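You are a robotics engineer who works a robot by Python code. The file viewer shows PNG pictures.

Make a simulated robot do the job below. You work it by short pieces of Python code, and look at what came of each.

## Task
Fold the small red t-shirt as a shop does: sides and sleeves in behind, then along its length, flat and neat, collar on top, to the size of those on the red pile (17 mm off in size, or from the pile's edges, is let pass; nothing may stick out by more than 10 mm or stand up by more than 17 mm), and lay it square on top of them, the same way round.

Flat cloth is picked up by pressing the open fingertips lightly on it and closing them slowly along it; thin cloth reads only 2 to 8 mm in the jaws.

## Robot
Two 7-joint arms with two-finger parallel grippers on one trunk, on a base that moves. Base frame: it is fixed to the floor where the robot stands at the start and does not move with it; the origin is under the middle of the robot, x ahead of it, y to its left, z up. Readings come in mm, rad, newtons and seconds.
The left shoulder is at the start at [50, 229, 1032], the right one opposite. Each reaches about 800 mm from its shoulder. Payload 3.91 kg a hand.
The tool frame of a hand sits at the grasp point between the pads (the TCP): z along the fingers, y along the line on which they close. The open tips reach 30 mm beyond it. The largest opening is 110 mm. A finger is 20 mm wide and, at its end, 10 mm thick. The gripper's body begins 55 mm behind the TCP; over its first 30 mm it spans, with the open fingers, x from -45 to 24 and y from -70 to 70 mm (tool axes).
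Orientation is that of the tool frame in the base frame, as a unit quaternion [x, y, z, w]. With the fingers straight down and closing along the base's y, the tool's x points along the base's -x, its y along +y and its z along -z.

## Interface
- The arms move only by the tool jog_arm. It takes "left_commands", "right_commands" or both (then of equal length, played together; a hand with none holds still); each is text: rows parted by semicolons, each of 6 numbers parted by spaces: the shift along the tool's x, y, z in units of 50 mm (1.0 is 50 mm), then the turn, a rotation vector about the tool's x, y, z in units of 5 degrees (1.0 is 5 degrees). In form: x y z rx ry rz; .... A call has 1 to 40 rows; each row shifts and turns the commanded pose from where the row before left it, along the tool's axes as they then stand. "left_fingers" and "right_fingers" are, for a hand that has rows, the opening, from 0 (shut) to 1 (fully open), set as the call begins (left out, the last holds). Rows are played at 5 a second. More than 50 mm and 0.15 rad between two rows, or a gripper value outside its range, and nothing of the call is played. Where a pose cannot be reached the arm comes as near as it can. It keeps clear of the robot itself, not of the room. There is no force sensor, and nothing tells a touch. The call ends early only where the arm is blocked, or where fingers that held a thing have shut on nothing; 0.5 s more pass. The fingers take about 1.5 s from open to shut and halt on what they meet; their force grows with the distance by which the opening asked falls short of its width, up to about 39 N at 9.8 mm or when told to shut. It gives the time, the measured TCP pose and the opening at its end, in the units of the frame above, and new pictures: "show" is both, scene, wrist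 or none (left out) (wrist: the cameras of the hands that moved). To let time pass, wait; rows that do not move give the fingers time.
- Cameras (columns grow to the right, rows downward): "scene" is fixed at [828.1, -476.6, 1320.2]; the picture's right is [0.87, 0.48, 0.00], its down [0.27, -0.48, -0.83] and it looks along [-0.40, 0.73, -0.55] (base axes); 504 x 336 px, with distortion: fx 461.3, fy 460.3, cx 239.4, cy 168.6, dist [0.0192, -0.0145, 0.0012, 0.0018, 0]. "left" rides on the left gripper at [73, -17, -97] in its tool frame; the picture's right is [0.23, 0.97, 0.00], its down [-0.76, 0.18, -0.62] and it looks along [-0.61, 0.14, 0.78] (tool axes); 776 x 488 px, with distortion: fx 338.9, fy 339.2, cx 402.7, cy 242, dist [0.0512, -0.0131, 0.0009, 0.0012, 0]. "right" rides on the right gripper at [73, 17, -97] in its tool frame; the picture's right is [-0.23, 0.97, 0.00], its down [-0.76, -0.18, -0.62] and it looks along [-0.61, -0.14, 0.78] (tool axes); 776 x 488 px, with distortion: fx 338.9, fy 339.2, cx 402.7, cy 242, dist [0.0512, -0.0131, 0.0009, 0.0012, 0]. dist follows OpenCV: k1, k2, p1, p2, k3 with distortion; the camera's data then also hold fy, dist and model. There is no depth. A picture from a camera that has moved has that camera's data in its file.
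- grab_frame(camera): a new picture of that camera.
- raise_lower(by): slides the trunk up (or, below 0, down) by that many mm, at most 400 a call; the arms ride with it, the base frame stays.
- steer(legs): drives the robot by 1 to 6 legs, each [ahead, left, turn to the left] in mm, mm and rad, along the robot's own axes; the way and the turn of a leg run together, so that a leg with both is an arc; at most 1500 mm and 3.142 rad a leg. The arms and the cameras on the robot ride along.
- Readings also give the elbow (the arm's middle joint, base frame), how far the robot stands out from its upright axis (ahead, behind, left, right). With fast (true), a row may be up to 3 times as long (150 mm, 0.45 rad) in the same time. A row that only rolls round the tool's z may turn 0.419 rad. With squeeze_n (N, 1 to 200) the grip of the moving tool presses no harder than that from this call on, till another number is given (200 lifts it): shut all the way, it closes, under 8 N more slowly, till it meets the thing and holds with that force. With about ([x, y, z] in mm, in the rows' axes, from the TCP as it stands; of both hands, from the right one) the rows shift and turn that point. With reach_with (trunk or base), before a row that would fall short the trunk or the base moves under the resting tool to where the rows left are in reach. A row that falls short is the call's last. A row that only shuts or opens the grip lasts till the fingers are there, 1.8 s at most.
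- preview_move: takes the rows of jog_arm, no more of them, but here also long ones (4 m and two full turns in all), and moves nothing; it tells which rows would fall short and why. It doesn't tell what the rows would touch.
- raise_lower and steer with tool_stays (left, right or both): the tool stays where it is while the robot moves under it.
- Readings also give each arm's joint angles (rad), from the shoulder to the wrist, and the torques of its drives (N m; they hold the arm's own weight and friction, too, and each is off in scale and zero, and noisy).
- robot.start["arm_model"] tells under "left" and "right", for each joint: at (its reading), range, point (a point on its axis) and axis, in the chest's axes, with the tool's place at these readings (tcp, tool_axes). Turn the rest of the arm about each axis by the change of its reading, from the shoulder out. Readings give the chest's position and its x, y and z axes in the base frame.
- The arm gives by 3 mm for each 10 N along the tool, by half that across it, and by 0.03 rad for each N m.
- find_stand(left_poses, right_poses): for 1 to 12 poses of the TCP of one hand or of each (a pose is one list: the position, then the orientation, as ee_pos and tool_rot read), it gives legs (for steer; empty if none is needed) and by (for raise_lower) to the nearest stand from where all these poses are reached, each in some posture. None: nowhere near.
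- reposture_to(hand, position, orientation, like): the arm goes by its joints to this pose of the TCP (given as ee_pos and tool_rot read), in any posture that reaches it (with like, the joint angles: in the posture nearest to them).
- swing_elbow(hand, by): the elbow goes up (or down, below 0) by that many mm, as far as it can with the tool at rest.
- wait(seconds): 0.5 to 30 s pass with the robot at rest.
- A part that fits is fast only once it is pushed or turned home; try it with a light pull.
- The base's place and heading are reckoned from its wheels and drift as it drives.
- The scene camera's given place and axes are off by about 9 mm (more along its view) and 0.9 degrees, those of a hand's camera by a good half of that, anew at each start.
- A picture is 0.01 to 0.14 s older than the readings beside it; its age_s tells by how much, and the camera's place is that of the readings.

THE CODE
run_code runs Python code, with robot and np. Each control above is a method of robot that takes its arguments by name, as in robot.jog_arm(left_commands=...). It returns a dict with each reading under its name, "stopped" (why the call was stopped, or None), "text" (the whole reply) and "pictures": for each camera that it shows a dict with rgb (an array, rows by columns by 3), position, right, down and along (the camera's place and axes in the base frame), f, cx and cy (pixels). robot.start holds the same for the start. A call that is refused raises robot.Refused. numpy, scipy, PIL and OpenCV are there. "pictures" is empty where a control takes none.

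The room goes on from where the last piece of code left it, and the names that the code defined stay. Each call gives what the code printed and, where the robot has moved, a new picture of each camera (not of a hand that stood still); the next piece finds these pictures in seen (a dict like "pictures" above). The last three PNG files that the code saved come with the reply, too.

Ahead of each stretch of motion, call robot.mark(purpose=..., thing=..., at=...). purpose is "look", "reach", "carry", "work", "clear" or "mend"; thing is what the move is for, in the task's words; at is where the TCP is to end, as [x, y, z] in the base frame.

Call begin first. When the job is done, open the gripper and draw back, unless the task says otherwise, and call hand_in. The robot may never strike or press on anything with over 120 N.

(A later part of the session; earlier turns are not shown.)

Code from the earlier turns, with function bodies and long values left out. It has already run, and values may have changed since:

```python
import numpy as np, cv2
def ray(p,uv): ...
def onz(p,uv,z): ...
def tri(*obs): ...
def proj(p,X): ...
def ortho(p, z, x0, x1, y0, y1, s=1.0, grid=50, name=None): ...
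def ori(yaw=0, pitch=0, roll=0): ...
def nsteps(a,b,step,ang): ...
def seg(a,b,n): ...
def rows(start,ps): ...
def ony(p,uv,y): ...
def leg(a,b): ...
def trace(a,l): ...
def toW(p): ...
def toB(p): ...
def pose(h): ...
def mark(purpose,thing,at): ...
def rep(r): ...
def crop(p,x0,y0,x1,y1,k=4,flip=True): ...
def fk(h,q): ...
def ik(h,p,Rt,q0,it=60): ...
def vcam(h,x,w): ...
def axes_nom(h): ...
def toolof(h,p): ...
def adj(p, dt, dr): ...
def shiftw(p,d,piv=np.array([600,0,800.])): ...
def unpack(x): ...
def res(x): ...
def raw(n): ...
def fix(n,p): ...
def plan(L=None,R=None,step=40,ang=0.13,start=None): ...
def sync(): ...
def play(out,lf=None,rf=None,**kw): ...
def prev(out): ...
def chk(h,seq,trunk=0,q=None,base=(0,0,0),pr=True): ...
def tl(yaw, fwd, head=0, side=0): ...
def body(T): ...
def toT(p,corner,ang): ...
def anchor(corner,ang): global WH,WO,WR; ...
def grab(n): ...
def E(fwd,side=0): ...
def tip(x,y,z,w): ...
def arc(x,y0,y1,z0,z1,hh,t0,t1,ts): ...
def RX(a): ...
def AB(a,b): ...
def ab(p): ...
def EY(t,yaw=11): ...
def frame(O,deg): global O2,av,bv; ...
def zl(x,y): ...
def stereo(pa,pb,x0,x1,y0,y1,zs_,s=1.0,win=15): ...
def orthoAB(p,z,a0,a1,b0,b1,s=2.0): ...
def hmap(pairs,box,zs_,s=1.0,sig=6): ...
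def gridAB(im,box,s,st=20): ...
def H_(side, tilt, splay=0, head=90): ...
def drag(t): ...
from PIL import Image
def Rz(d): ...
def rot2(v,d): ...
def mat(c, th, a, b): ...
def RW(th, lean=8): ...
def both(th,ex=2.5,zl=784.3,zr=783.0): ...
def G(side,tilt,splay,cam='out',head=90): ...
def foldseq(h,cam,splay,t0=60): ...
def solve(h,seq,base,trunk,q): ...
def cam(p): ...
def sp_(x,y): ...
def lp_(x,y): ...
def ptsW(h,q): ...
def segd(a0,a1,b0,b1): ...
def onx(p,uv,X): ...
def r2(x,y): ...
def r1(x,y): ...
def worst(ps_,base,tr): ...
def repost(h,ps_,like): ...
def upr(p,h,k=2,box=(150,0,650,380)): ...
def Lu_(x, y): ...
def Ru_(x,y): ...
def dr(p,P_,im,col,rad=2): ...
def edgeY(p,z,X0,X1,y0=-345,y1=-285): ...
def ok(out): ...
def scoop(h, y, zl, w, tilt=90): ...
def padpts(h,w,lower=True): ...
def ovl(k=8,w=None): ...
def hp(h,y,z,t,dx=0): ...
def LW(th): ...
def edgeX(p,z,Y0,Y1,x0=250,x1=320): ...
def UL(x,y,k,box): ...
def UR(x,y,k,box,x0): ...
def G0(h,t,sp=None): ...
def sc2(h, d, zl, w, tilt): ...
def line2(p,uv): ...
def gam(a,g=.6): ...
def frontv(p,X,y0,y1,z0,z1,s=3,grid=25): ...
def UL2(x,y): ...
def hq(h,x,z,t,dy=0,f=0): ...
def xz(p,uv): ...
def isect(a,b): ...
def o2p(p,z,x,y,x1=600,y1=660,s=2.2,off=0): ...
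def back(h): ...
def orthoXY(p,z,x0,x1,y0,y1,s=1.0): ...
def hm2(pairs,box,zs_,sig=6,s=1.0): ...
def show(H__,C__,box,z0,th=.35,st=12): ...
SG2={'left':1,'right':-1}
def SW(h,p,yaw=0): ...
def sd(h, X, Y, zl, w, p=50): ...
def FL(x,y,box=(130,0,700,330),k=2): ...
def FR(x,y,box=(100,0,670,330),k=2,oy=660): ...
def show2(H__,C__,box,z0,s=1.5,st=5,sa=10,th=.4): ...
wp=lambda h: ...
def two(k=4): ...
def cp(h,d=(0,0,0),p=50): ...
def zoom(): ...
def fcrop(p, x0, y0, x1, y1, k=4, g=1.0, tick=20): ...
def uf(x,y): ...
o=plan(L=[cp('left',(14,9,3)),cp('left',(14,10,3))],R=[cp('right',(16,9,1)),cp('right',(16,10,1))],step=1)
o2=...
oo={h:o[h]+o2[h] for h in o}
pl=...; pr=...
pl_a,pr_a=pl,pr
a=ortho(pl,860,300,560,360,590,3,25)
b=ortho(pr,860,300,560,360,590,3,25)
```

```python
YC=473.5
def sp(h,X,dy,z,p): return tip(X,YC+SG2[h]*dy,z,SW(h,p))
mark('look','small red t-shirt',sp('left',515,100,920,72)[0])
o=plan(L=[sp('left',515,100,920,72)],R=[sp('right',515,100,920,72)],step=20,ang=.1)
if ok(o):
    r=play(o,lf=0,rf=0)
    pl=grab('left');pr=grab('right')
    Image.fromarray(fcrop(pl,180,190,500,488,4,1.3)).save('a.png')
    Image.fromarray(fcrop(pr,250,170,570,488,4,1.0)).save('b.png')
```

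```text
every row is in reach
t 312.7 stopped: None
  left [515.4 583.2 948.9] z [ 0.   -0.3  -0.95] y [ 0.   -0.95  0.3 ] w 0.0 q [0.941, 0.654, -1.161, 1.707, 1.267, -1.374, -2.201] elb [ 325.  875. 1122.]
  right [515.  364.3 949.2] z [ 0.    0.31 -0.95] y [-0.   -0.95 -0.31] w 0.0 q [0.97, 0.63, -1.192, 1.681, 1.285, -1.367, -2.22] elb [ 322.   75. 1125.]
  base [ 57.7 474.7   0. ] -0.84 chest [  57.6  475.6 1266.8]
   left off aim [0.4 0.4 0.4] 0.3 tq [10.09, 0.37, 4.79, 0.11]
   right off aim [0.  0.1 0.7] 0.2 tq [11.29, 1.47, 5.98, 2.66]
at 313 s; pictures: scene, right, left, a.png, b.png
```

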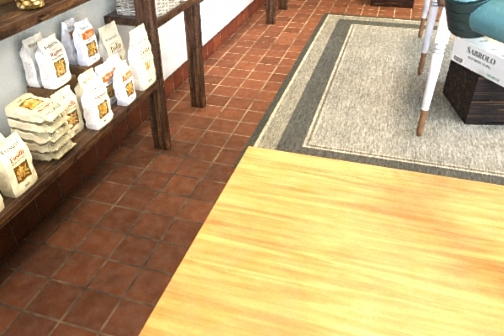

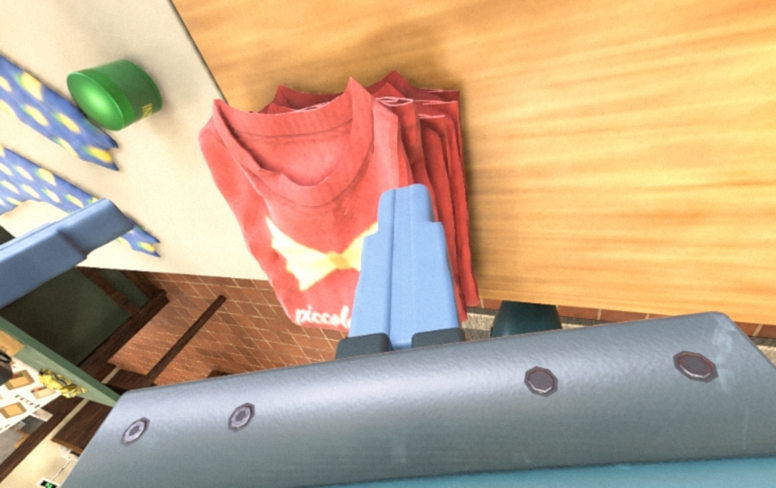

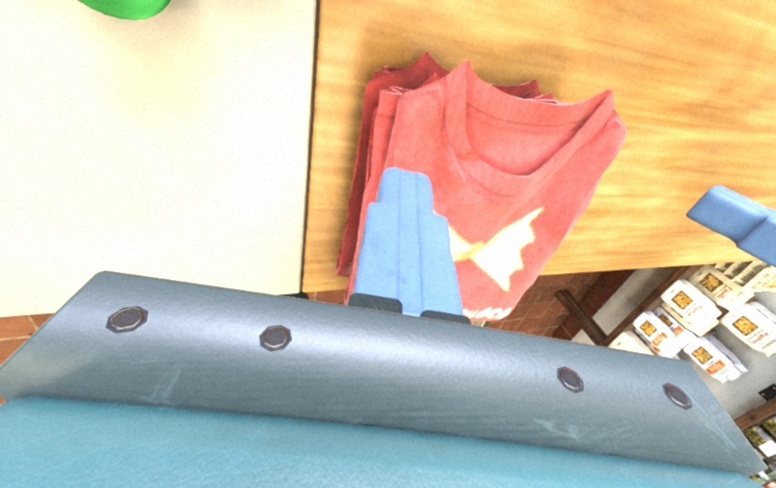

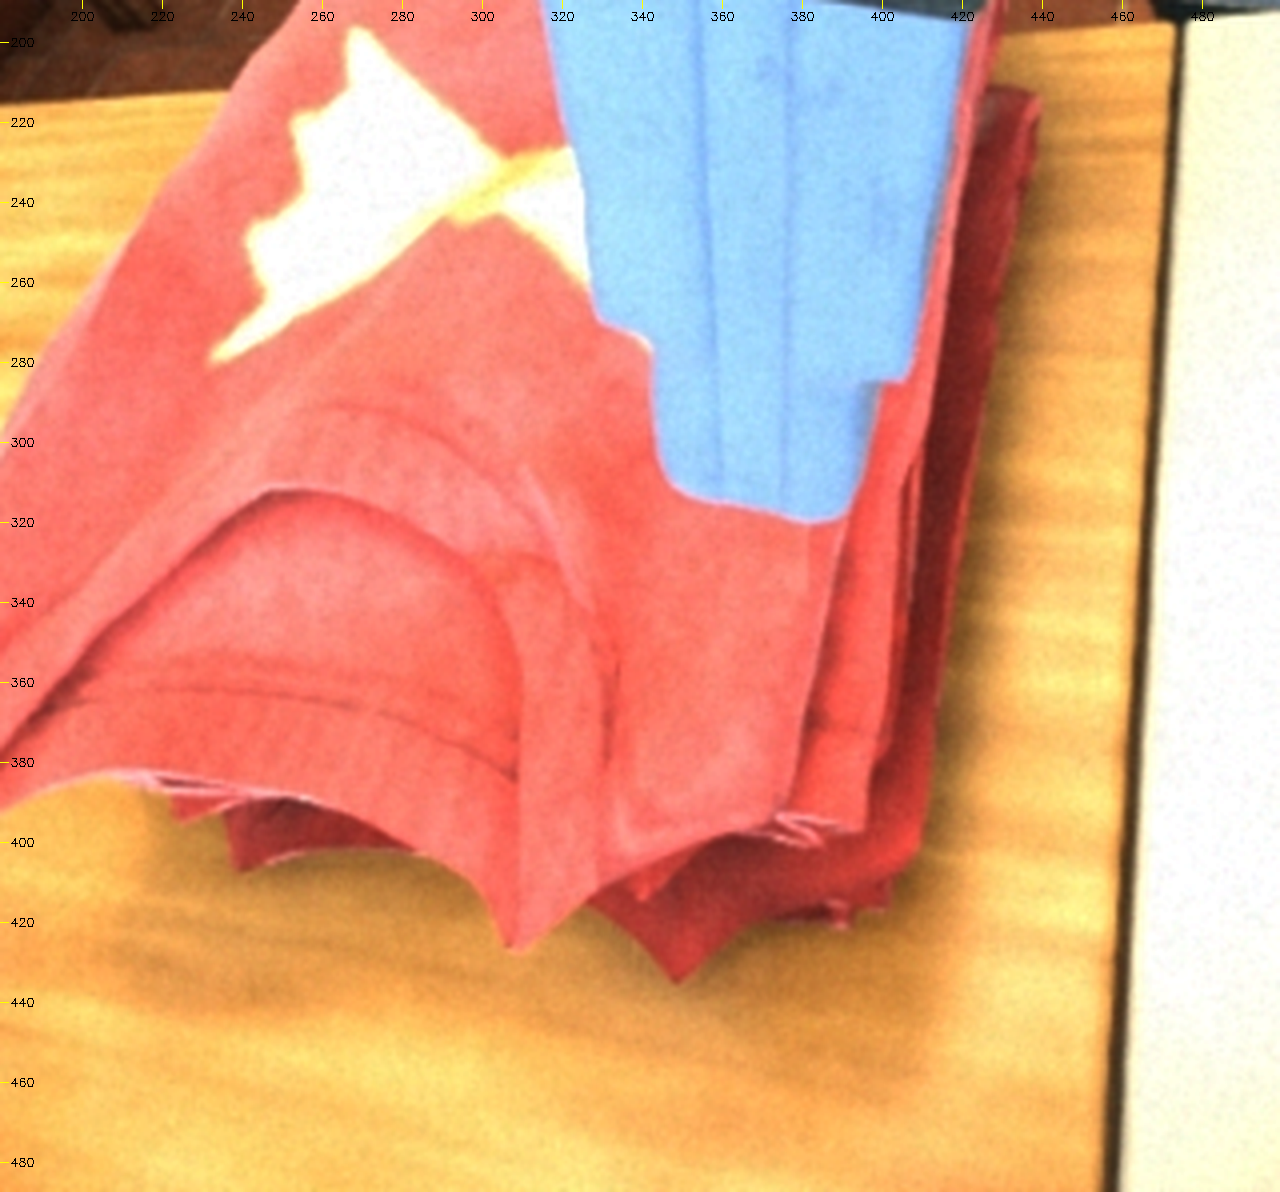

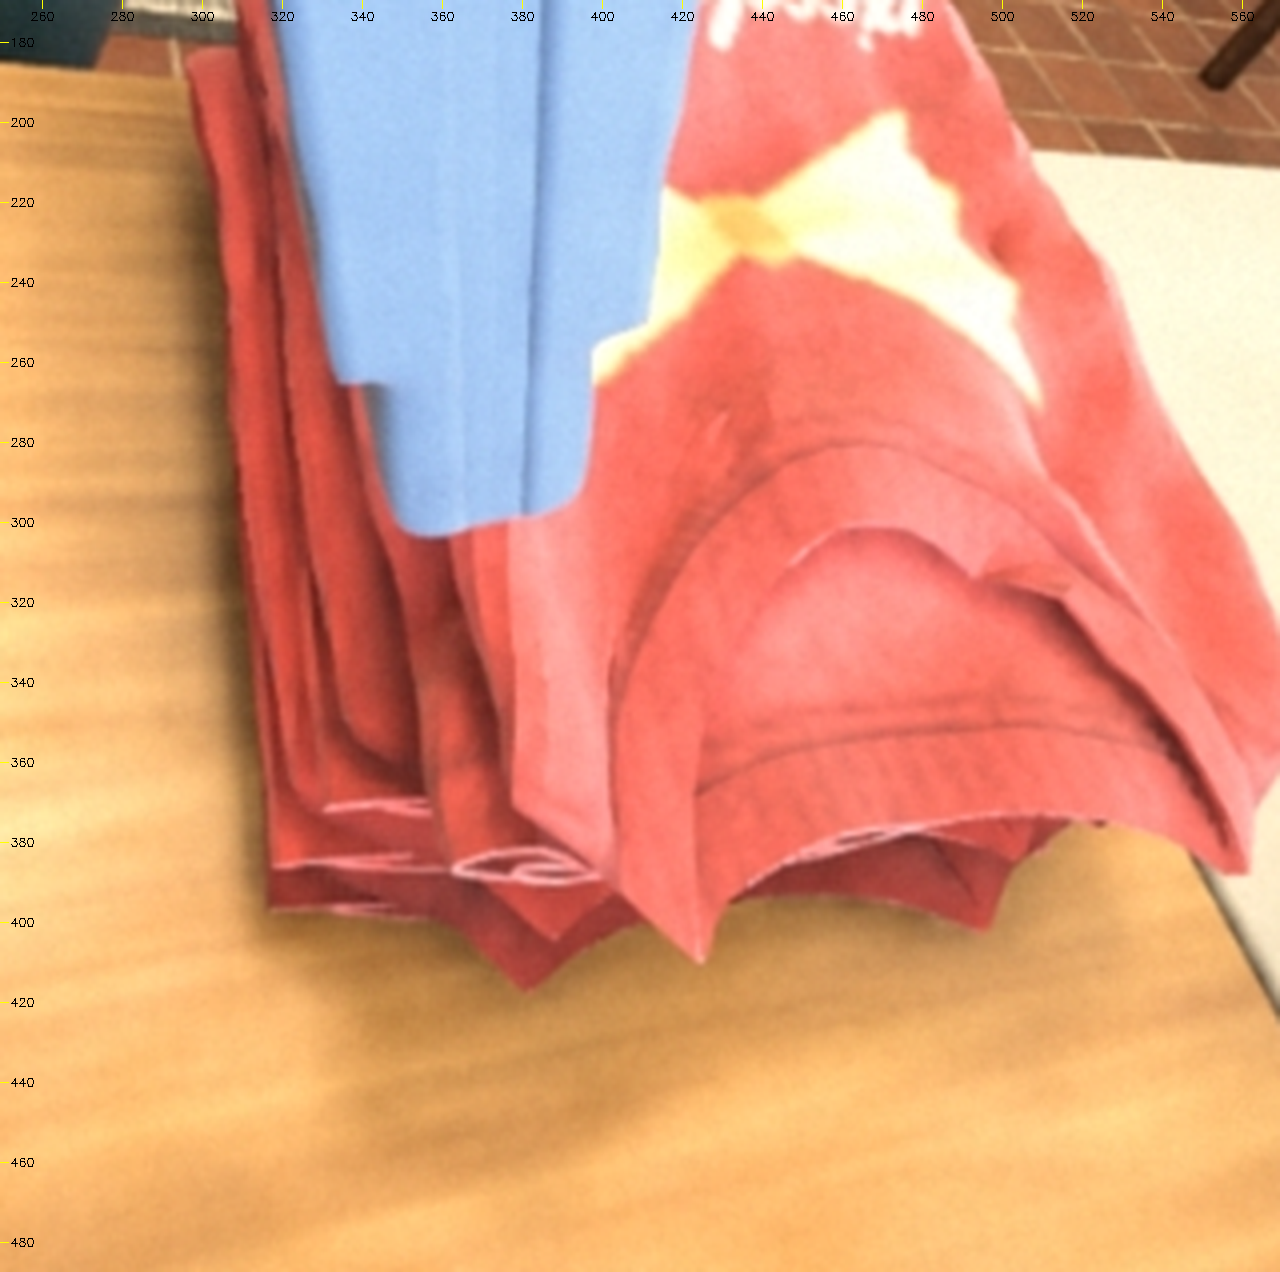

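```python
pl_b,pr_b=pl,pr
Image.fromarray(fcrop(pl,135,260,435,450,6,1.5)).save('a.png')
Image.fromarray(fcrop(pr,300,240,600,430,6,1.1)).save('b.png')
box=(320,560,375,580)
zs=np.arange(835,890,1.)
H1,C1=hm2([(pl_a,pl_b)],box,zs,sig=6);show(H1,C1,box,835)
H2,C2=hm2([(pr_a,pr_b)],box,zs,sig=6);show(H2,C2,box,835)
```

```text
580 568 556 544 532 520 508 496 484 472 460 448 436 424 412 400 388 376
 560   .   .   .   .   .   .   .   .   .   .   .   .   .   .   .   .   .   .
 548   .   .   .   .   .   .   .   .  21   9   .   .   .   .  29  25  10   3
 536   .   0   .   .   .   .   .   .  17   7   0   .  26  28  28  54  51  49
 524  35  40  17  25  24  25   0  20  17  54  18  25  27  29  30  46  50  46
 512  35   5  16  25  24  26  26  23  36  33  20  28  28  28  38  38  43  45
 500  36   6  16   .  29  29  26  23  25  30  25  31  29  29  38  38  44  42
 488  36  39  37  30  27  27  34  35  35  35  34  30  28  27  38  36  35  17
 476  36  35  19  19  18  25  36  36  35  34  33  31  29  28  43  36  23  22
 464  40  34  45  28  29  31  30  36  35  33  32  30  29  29  44   .  23  12
 452  42   7  26   .  26  34  34  35  34  32  31  30  28  28  44  43  26  24
 440  31  31   .  41  24   .   3  35  33  33  33  31  28  31  43  43  15  14
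 428  50  31   .  38   .   .   1  36  31  30  32  32  31  33  40  40  38  13
 416   .  31   2   0  44  46  15   .  28  26  26  31  33  37  41  39  36  24
 404  31  31   2   0  35  52  12  26  25  25  28  34  37  41  43  42  38  33
 392   .   .   5   0   .   .   9  30  26  26  26  37  38  41  42  42  40  35
 380   .   .   3   0  45   .   7   5  26  26  53  44  40  41  40  40  38   .
 368  40   .   1   0  53  54   7   6  31   .   .  42  40  42  41  39   .   .
 356  37   .   .   .  51  53   9   9   .   .  32   0  41  42  42  41   .   .
 344  37   .   .  54  52   .   .   .   .   .   .   0   0  40  25  26   5  40
 332  34  31   .   .  51  45   .   .   .  31   .   1   0  40  37  21  22  17
     580 568 556 544 532 520 508 496 484 472 460 448 436 424 412 400 388 376
 560  40  36  39  22  26  40  47   .   .   .   .  38  52   .   .   .   .   .
 548  28  33  37  41  26   .  44   .   .   .   .  41  44   .   1   4  20  35
 536  54   5  21  40  43  21  19   .   .  49  52  16  21   .   0   0   6   .
 524  53  21  24  23  22  23  21  21  17  14  13  16   3  25  27  32  23  42
 512  20  23  24  24  23  24  23  22  15  16  20  22  25  25  26  25   4  42
 500  23  26  26  25  31  26  27  23  25  19  21  22  26  25  45  36   5  45
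 488  23  27  28  27  26  29  30  32  27  34  33  30  25  26  44  44   5  48
 476  23  28  28  28  27  29  29  32  35  33  33  29  24  25  25  12   5   6
 464  26  30  31  30  31  30  30  33  35  32  32  27  24  24   0   2   6  50
 452  30  33  32  32  33  34  35  37  38  32  29  25  25  29   0   6   7  46
 440  32  35  36  33  33  33  34  37  37  31  29  27  26  47   0   .  37  43
 428  45  35  35  33  32  32  32  31  31  30  29   .  29  51   .   5  36  42
 416  34  33  34  34  31  31  28  27  26  25  36  36  31  28   0   1  41  42
 404  29  31  35  35  32  32  28  28  25  35  37  37  38  24   .   5  40  40
 392  31  36  38  36  33  32  31  31  50   .  38  42  21  21   .   5   4  42
 380  31  35  37  36  34  33  33  34   8   8   0  49  19   .   .   7   2  54
 368  39  39  37  37  35  33  49   7   8  52   0  22  22   .   .  11   0  40
 356   5   6  37  38  39  39   .  11  11  38   .  25  25   .   8  12  18   .
 344   0   5   7  37  38   .  18  18  33   0   .  29   .   .   7  12  16  37
 332   0   .  26  32   .   .  16   6  30   1   2  28   .   .   6   .  14  34
at 313 s; pictures: a.png, b.png
```

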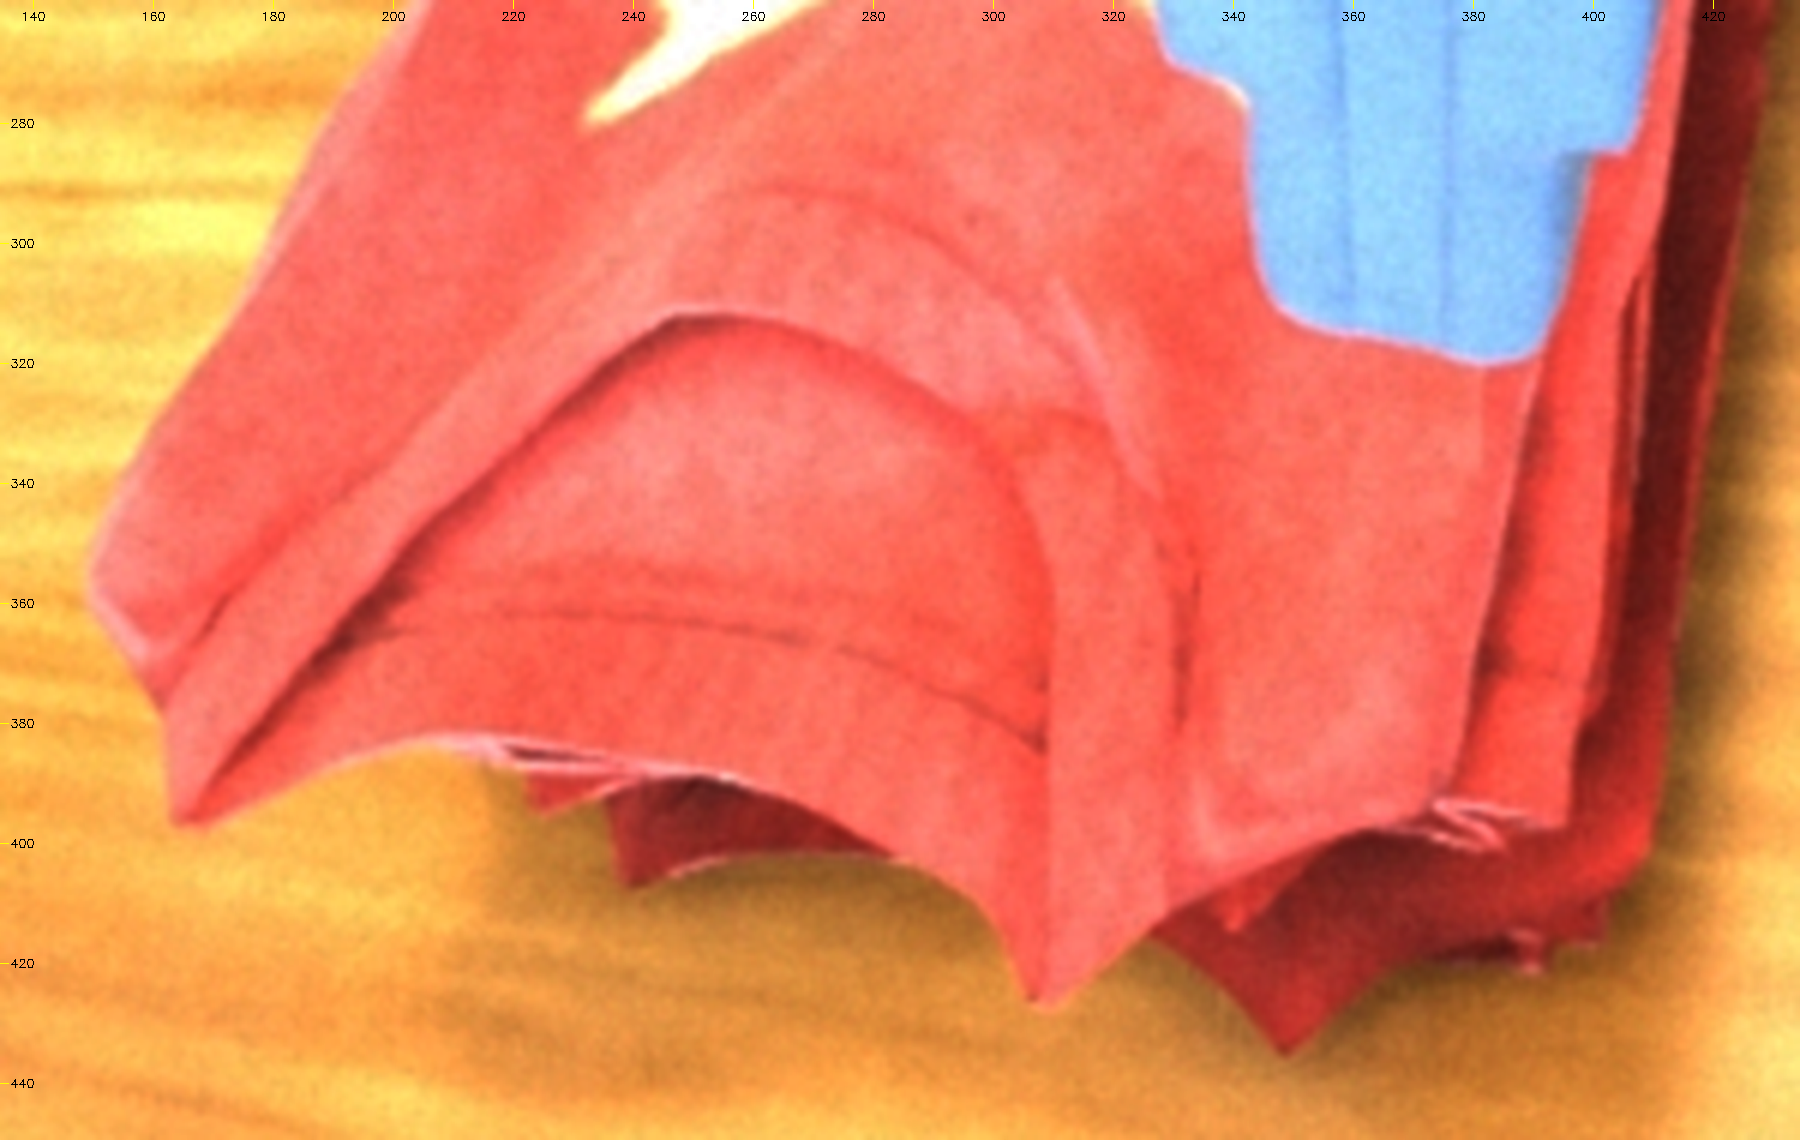

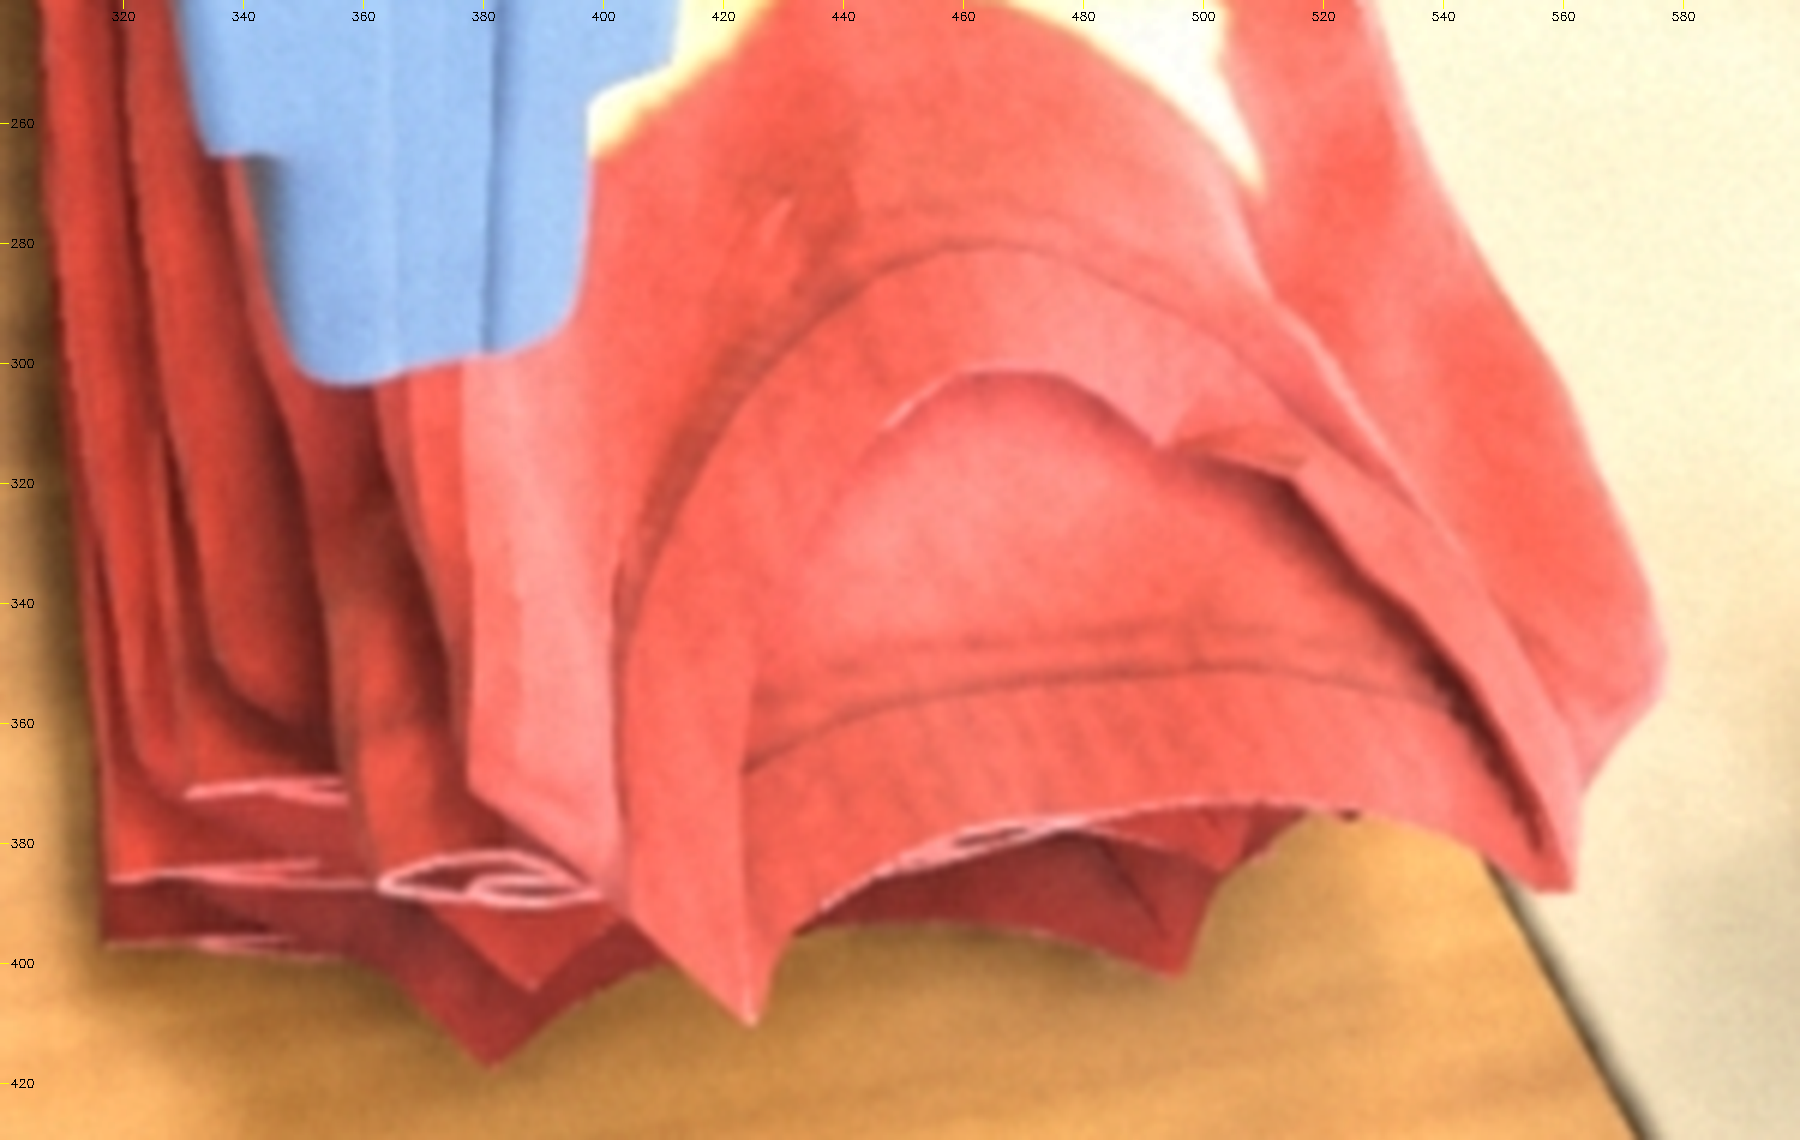

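```python
for n,a,b in [('R tip',(165,397),(424,410)),('L tip',(308,427),(560,388)),('R sh',(150,358),(378,372)),('L sh',(374,392),(577,350)),('p1 R',(240,407),(382,417)),('p1 L',(349,435),(496,402)),('p2 R',(225,395),(389,405)),('p2 L',(340,414),(503,385))]:
    print(n,tri((pl,uf(*a)),(pr,uf(*b))))
a=ortho(pl,865,300,570,360,590,3,25);b=ortho(pr,865,300,570,360,590,3,25)
Image.fromarray(np.hstack([gam(a,1.5),b])).save('a.png')
```

```text
R tip (array([553.9, 418.9, 853.9]), [0.4, 0.4])
L tip (array([554.4, 523.2, 848.9]), [0.4, 0.4])
R sh (array([533.7, 394.8, 861.5]), [0.5, 0.5])
L sh (array([532.1, 556.7, 849.9]), [0.3, 0.3])
p1 R (array([539.7, 421.9, 786. ]), [0.5, 0.5])
p1 L (array([544. , 520.7, 786. ]), [0.4, 0.4])
p2 R (array([537.4, 420.5, 806.3]), [0.3, 0.3])
p2 L (array([536.5, 518.7, 804.6]), [0.1, 0.1])
at 313 s; pictures: a.png
```

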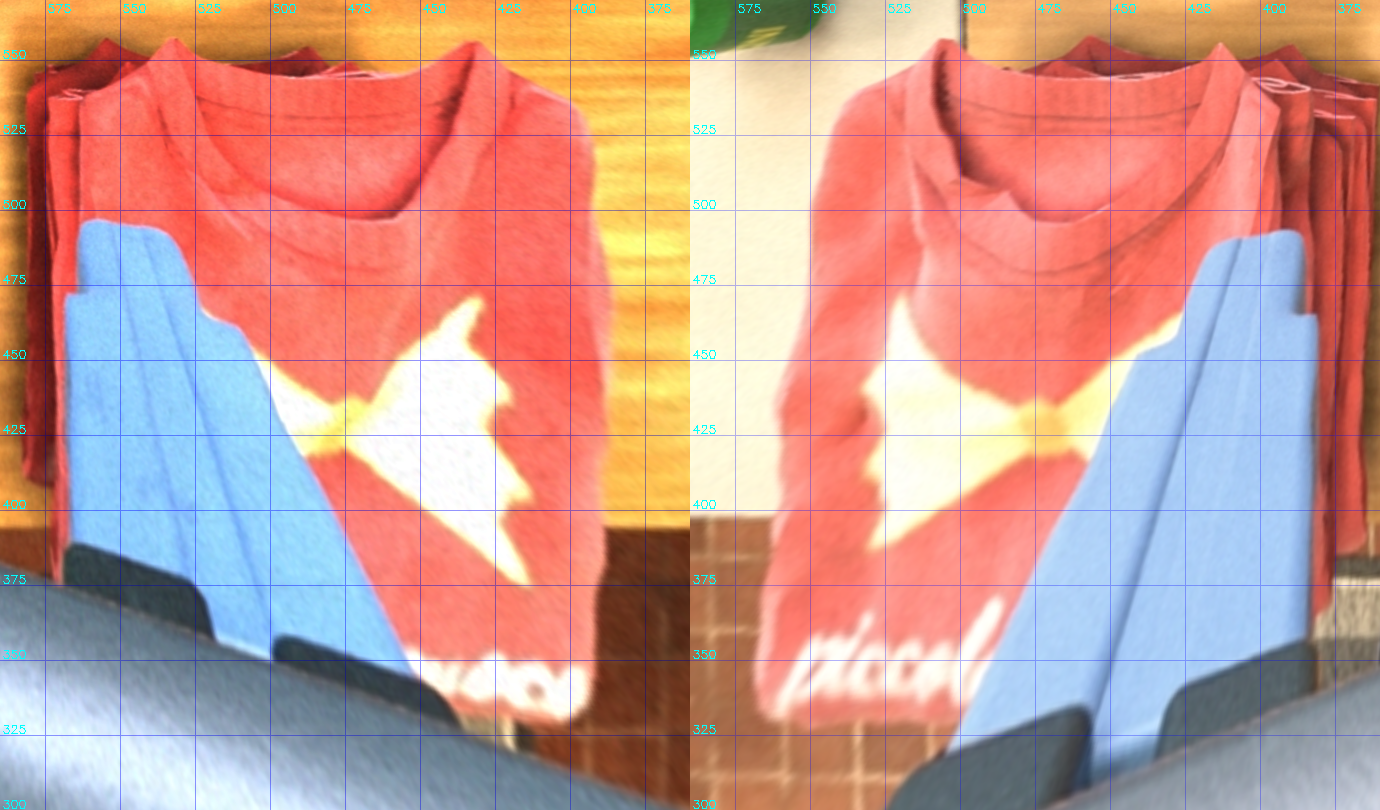

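```python
def st_(h,X,Y,z,p=72): return tip(X,Y,z,SW(h,p))
mark('work','small red t-shirt',st_('right',470,406,854)[0])
L=[st_('left',470,535,885),st_('left',470,537,868),st_('left',470,540,858),st_('left',470,544,853),st_('left',470,544,853)]
R=[st_('right',470,426,887),st_('right',470,423,875),st_('right',470,414,863),st_('right',470,406,854),st_('right',470,406,854)]
o=plan(L=L,R=R,step=[25,8,5,4,4])
if ok(o):
    r=play(o)
    pl=grab('left');pr=grab('right')
    Image.fromarray(fcrop(pl,130,170,500,488,4,1.3)).save('a.png')
    Image.fromarray(fcrop(pr,250,170,620,488,4,1.0)).save('b.png')
```

```text
every row is in reach
t 315.9 stopped: None
  left [469.9 552.4 881.5] z [ 0.   -0.31 -0.95] y [ 0.   -0.95  0.31] w 0.0 q [0.808, 0.613, -1.248, 1.745, 1.105, -1.25, -2.108] elb [ 309.  864. 1088.]
  right [470.4 397.2 882.6] z [-0.    0.31 -0.95] y [-0.   -0.95 -0.31] w 0.0 q [0.859, 0.59, -1.304, 1.719, 1.138, -1.229, -2.117] elb [ 309.   87. 1095.]
  base [ 57.7 474.7   0. ] -0.84 chest [  57.7  475.5 1266.3]
   left off aim [-0.1 -0.8 -0. ] 0.3 tq [8.32, 0.47, 4.86, 0.41]
   right off aim [0.4 0.5 0.1] 0.1 tq [10.45, 0.75, 5.57, 3.07]
at 316 s; pictures: scene, right, left, a.png, b.png
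```

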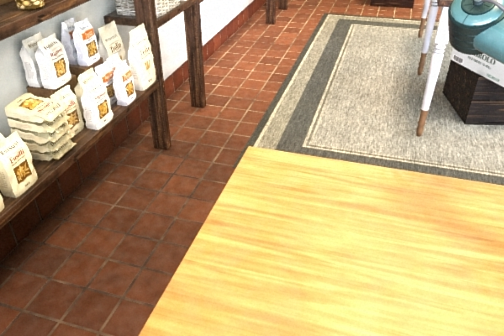

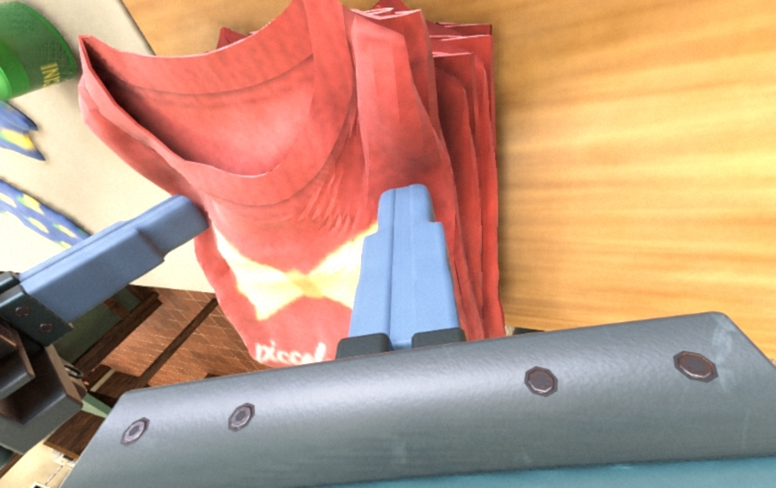

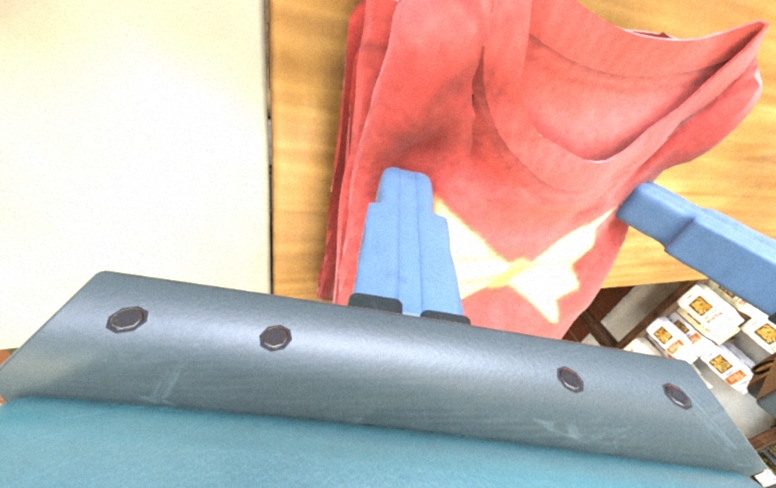

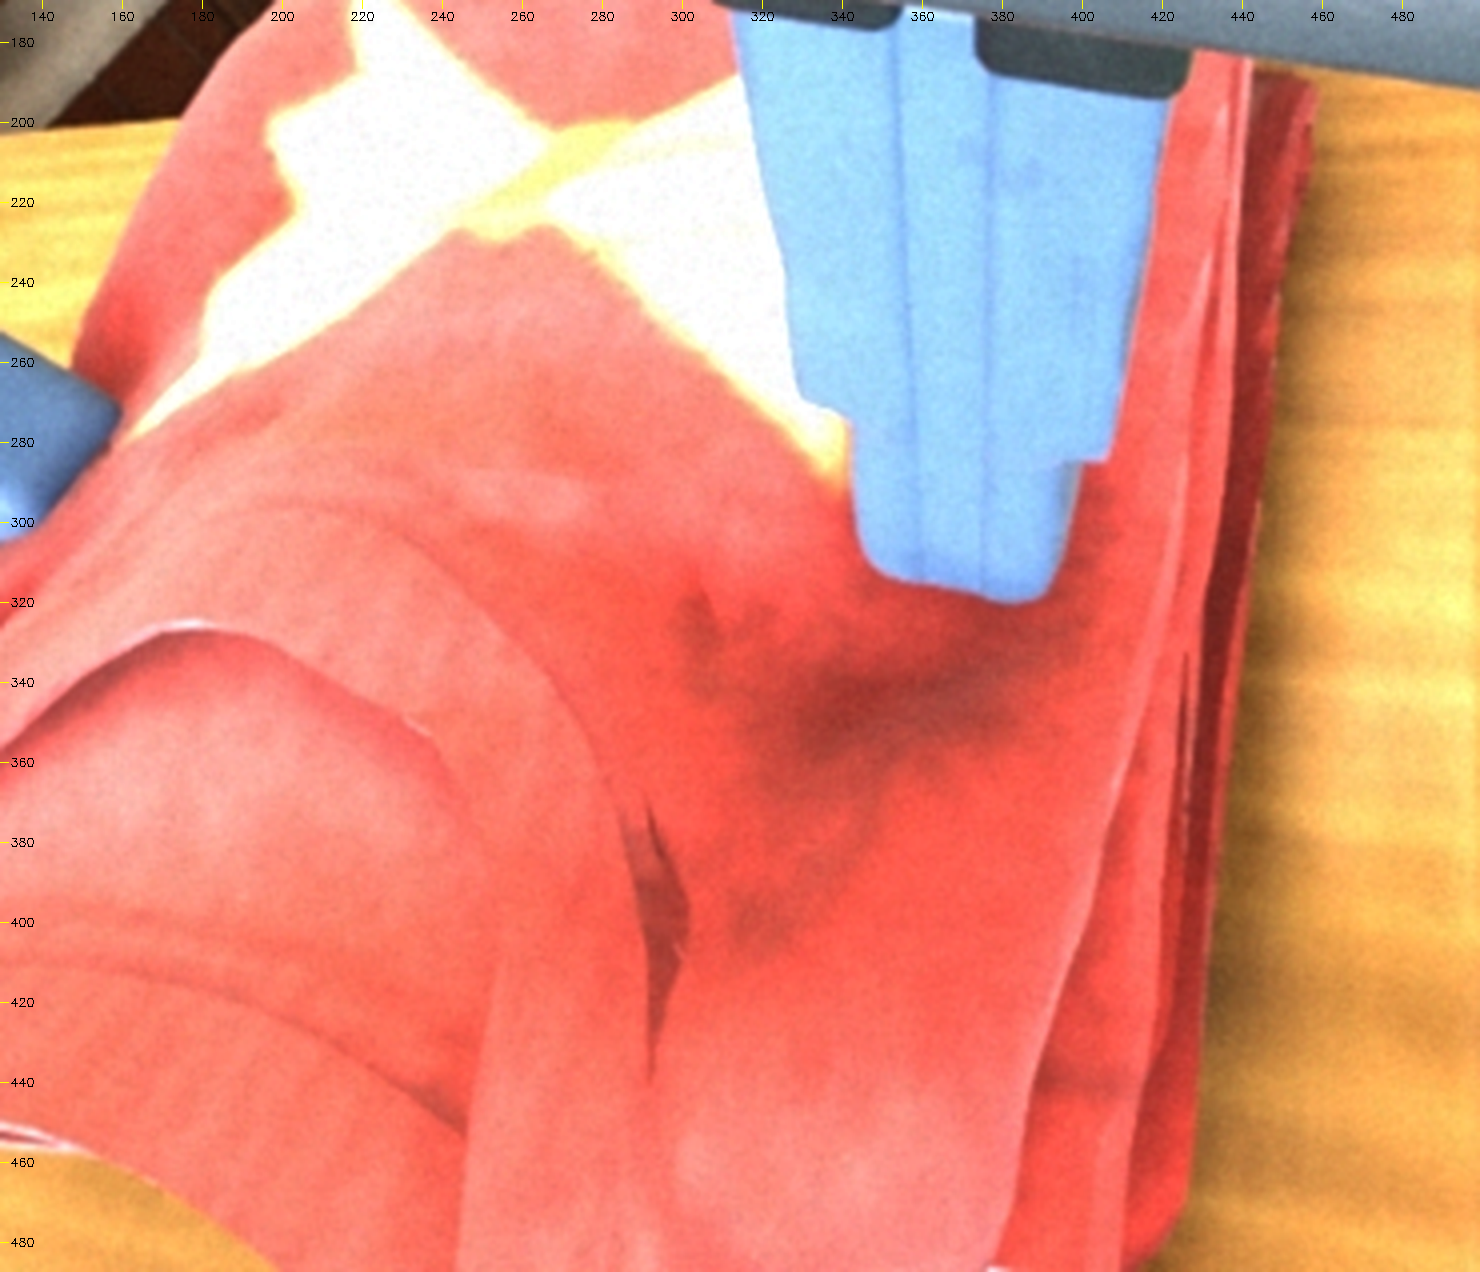

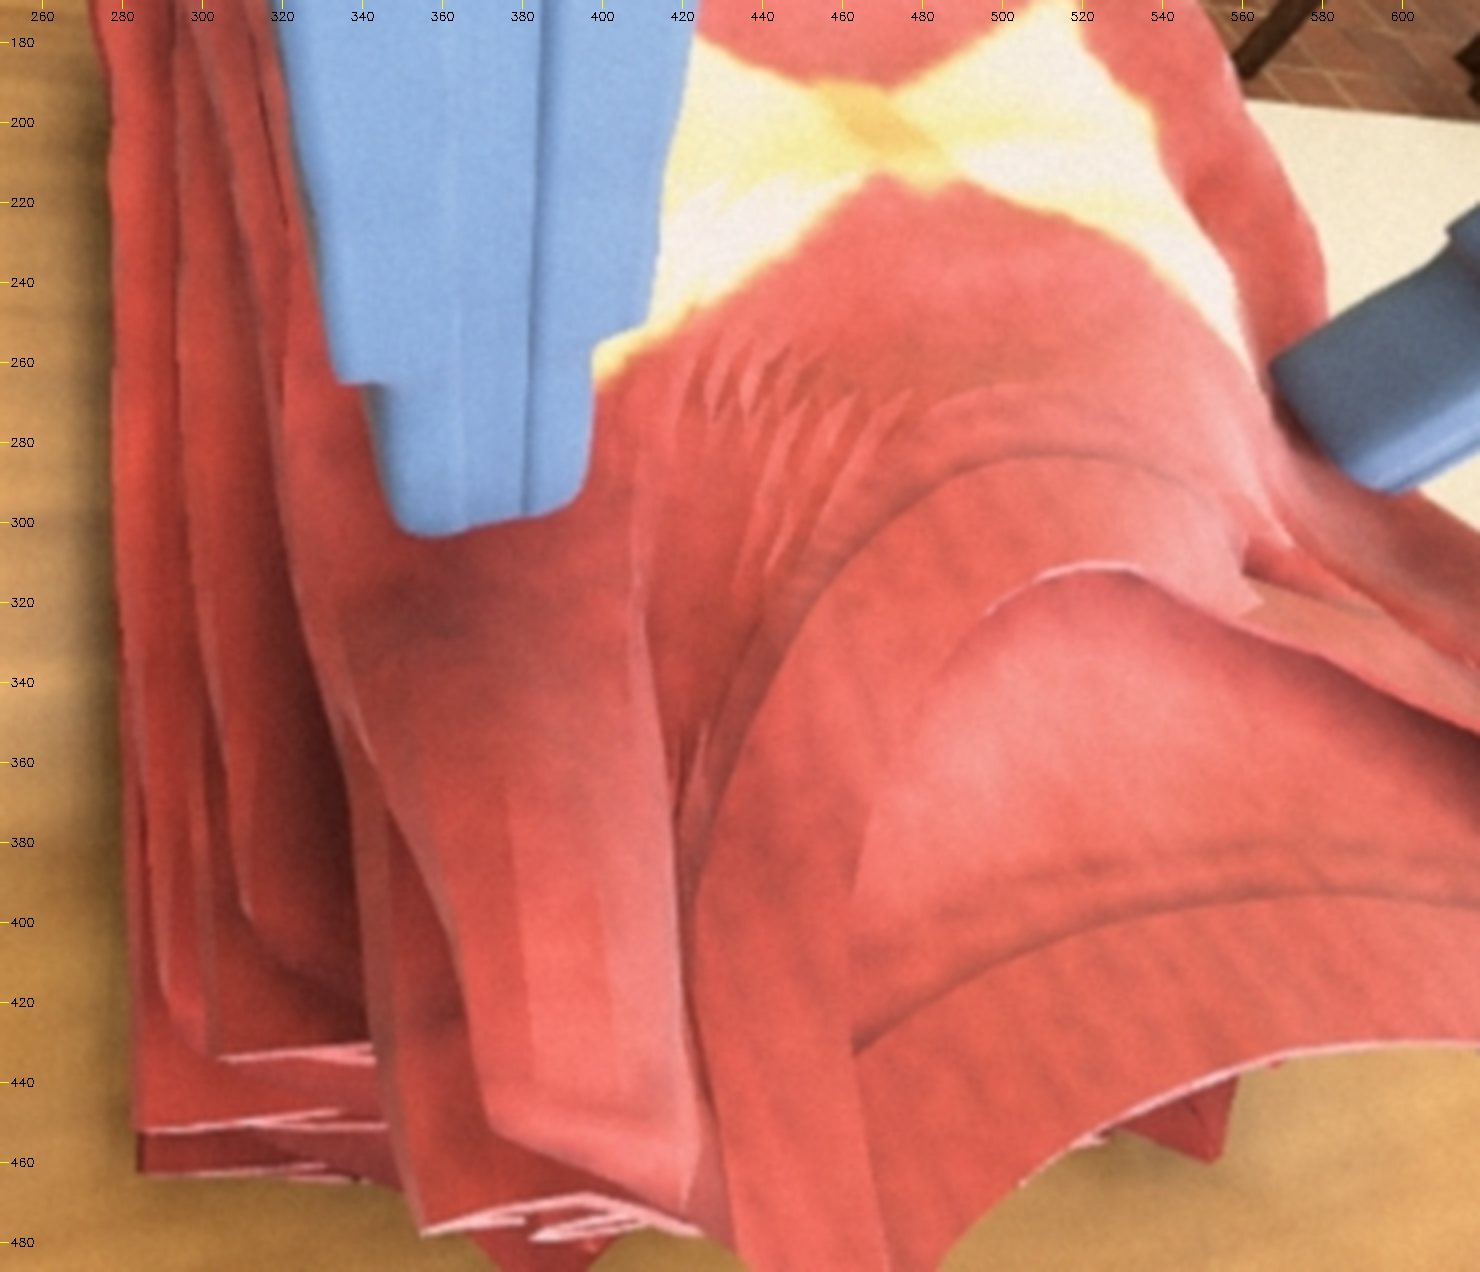

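```python
mark('work','small red t-shirt',st_('right',470,400,905)[0])
L=[st_('left',470,546,853),st_('left',470,548,868),st_('left',495,560,905)]
R=[st_('right',470,403,853),st_('right',470,401,868),st_('right',495,388,905)]
o=plan(L=L,R=R,step=[4,8,18])
if ok(o):
    r=play(o)
    pl=grab('left');pr=grab('right');pl_c,pr_c=pl,pr
    Image.fromarray(fcrop(pl,130,170,500,488,4,1.3)).save('a.png')
    Image.fromarray(fcrop(pr,250,150,620,488,4,1.0)).save('b.png')
```

```text
every row is in reach
t 318.3 stopped: None
  left [495.  568.9 933.4] z [ 0.   -0.31 -0.95] y [ 0.   -0.95  0.31] w 0.0 q [0.901, 0.646, -1.187, 1.759, 1.216, -1.346, -2.142] elb [ 321.  873. 1112.]
  right [495.3 378.6 933.7] z [ 0.    0.31 -0.95] y [-0.   -0.95 -0.31] w 0.0 q [0.949, 0.628, -1.241, 1.733, 1.246, -1.321, -2.155] elb [ 319.   76. 1119.]
  base [ 57.7 474.7   0. ] -0.84 chest [  57.6  475.5 1266.4]
   left off aim [-0.  -0.3 -0.1] 0.2 tq [9.45, 0.56, 5.01, 0.27]
   right off aim [ 0.3 -0.1  0.2] 0.2 tq [11.52, 0.38, 6.04, 2.71]
at 318 s; pictures: scene, right, left, a.png, b.png
```

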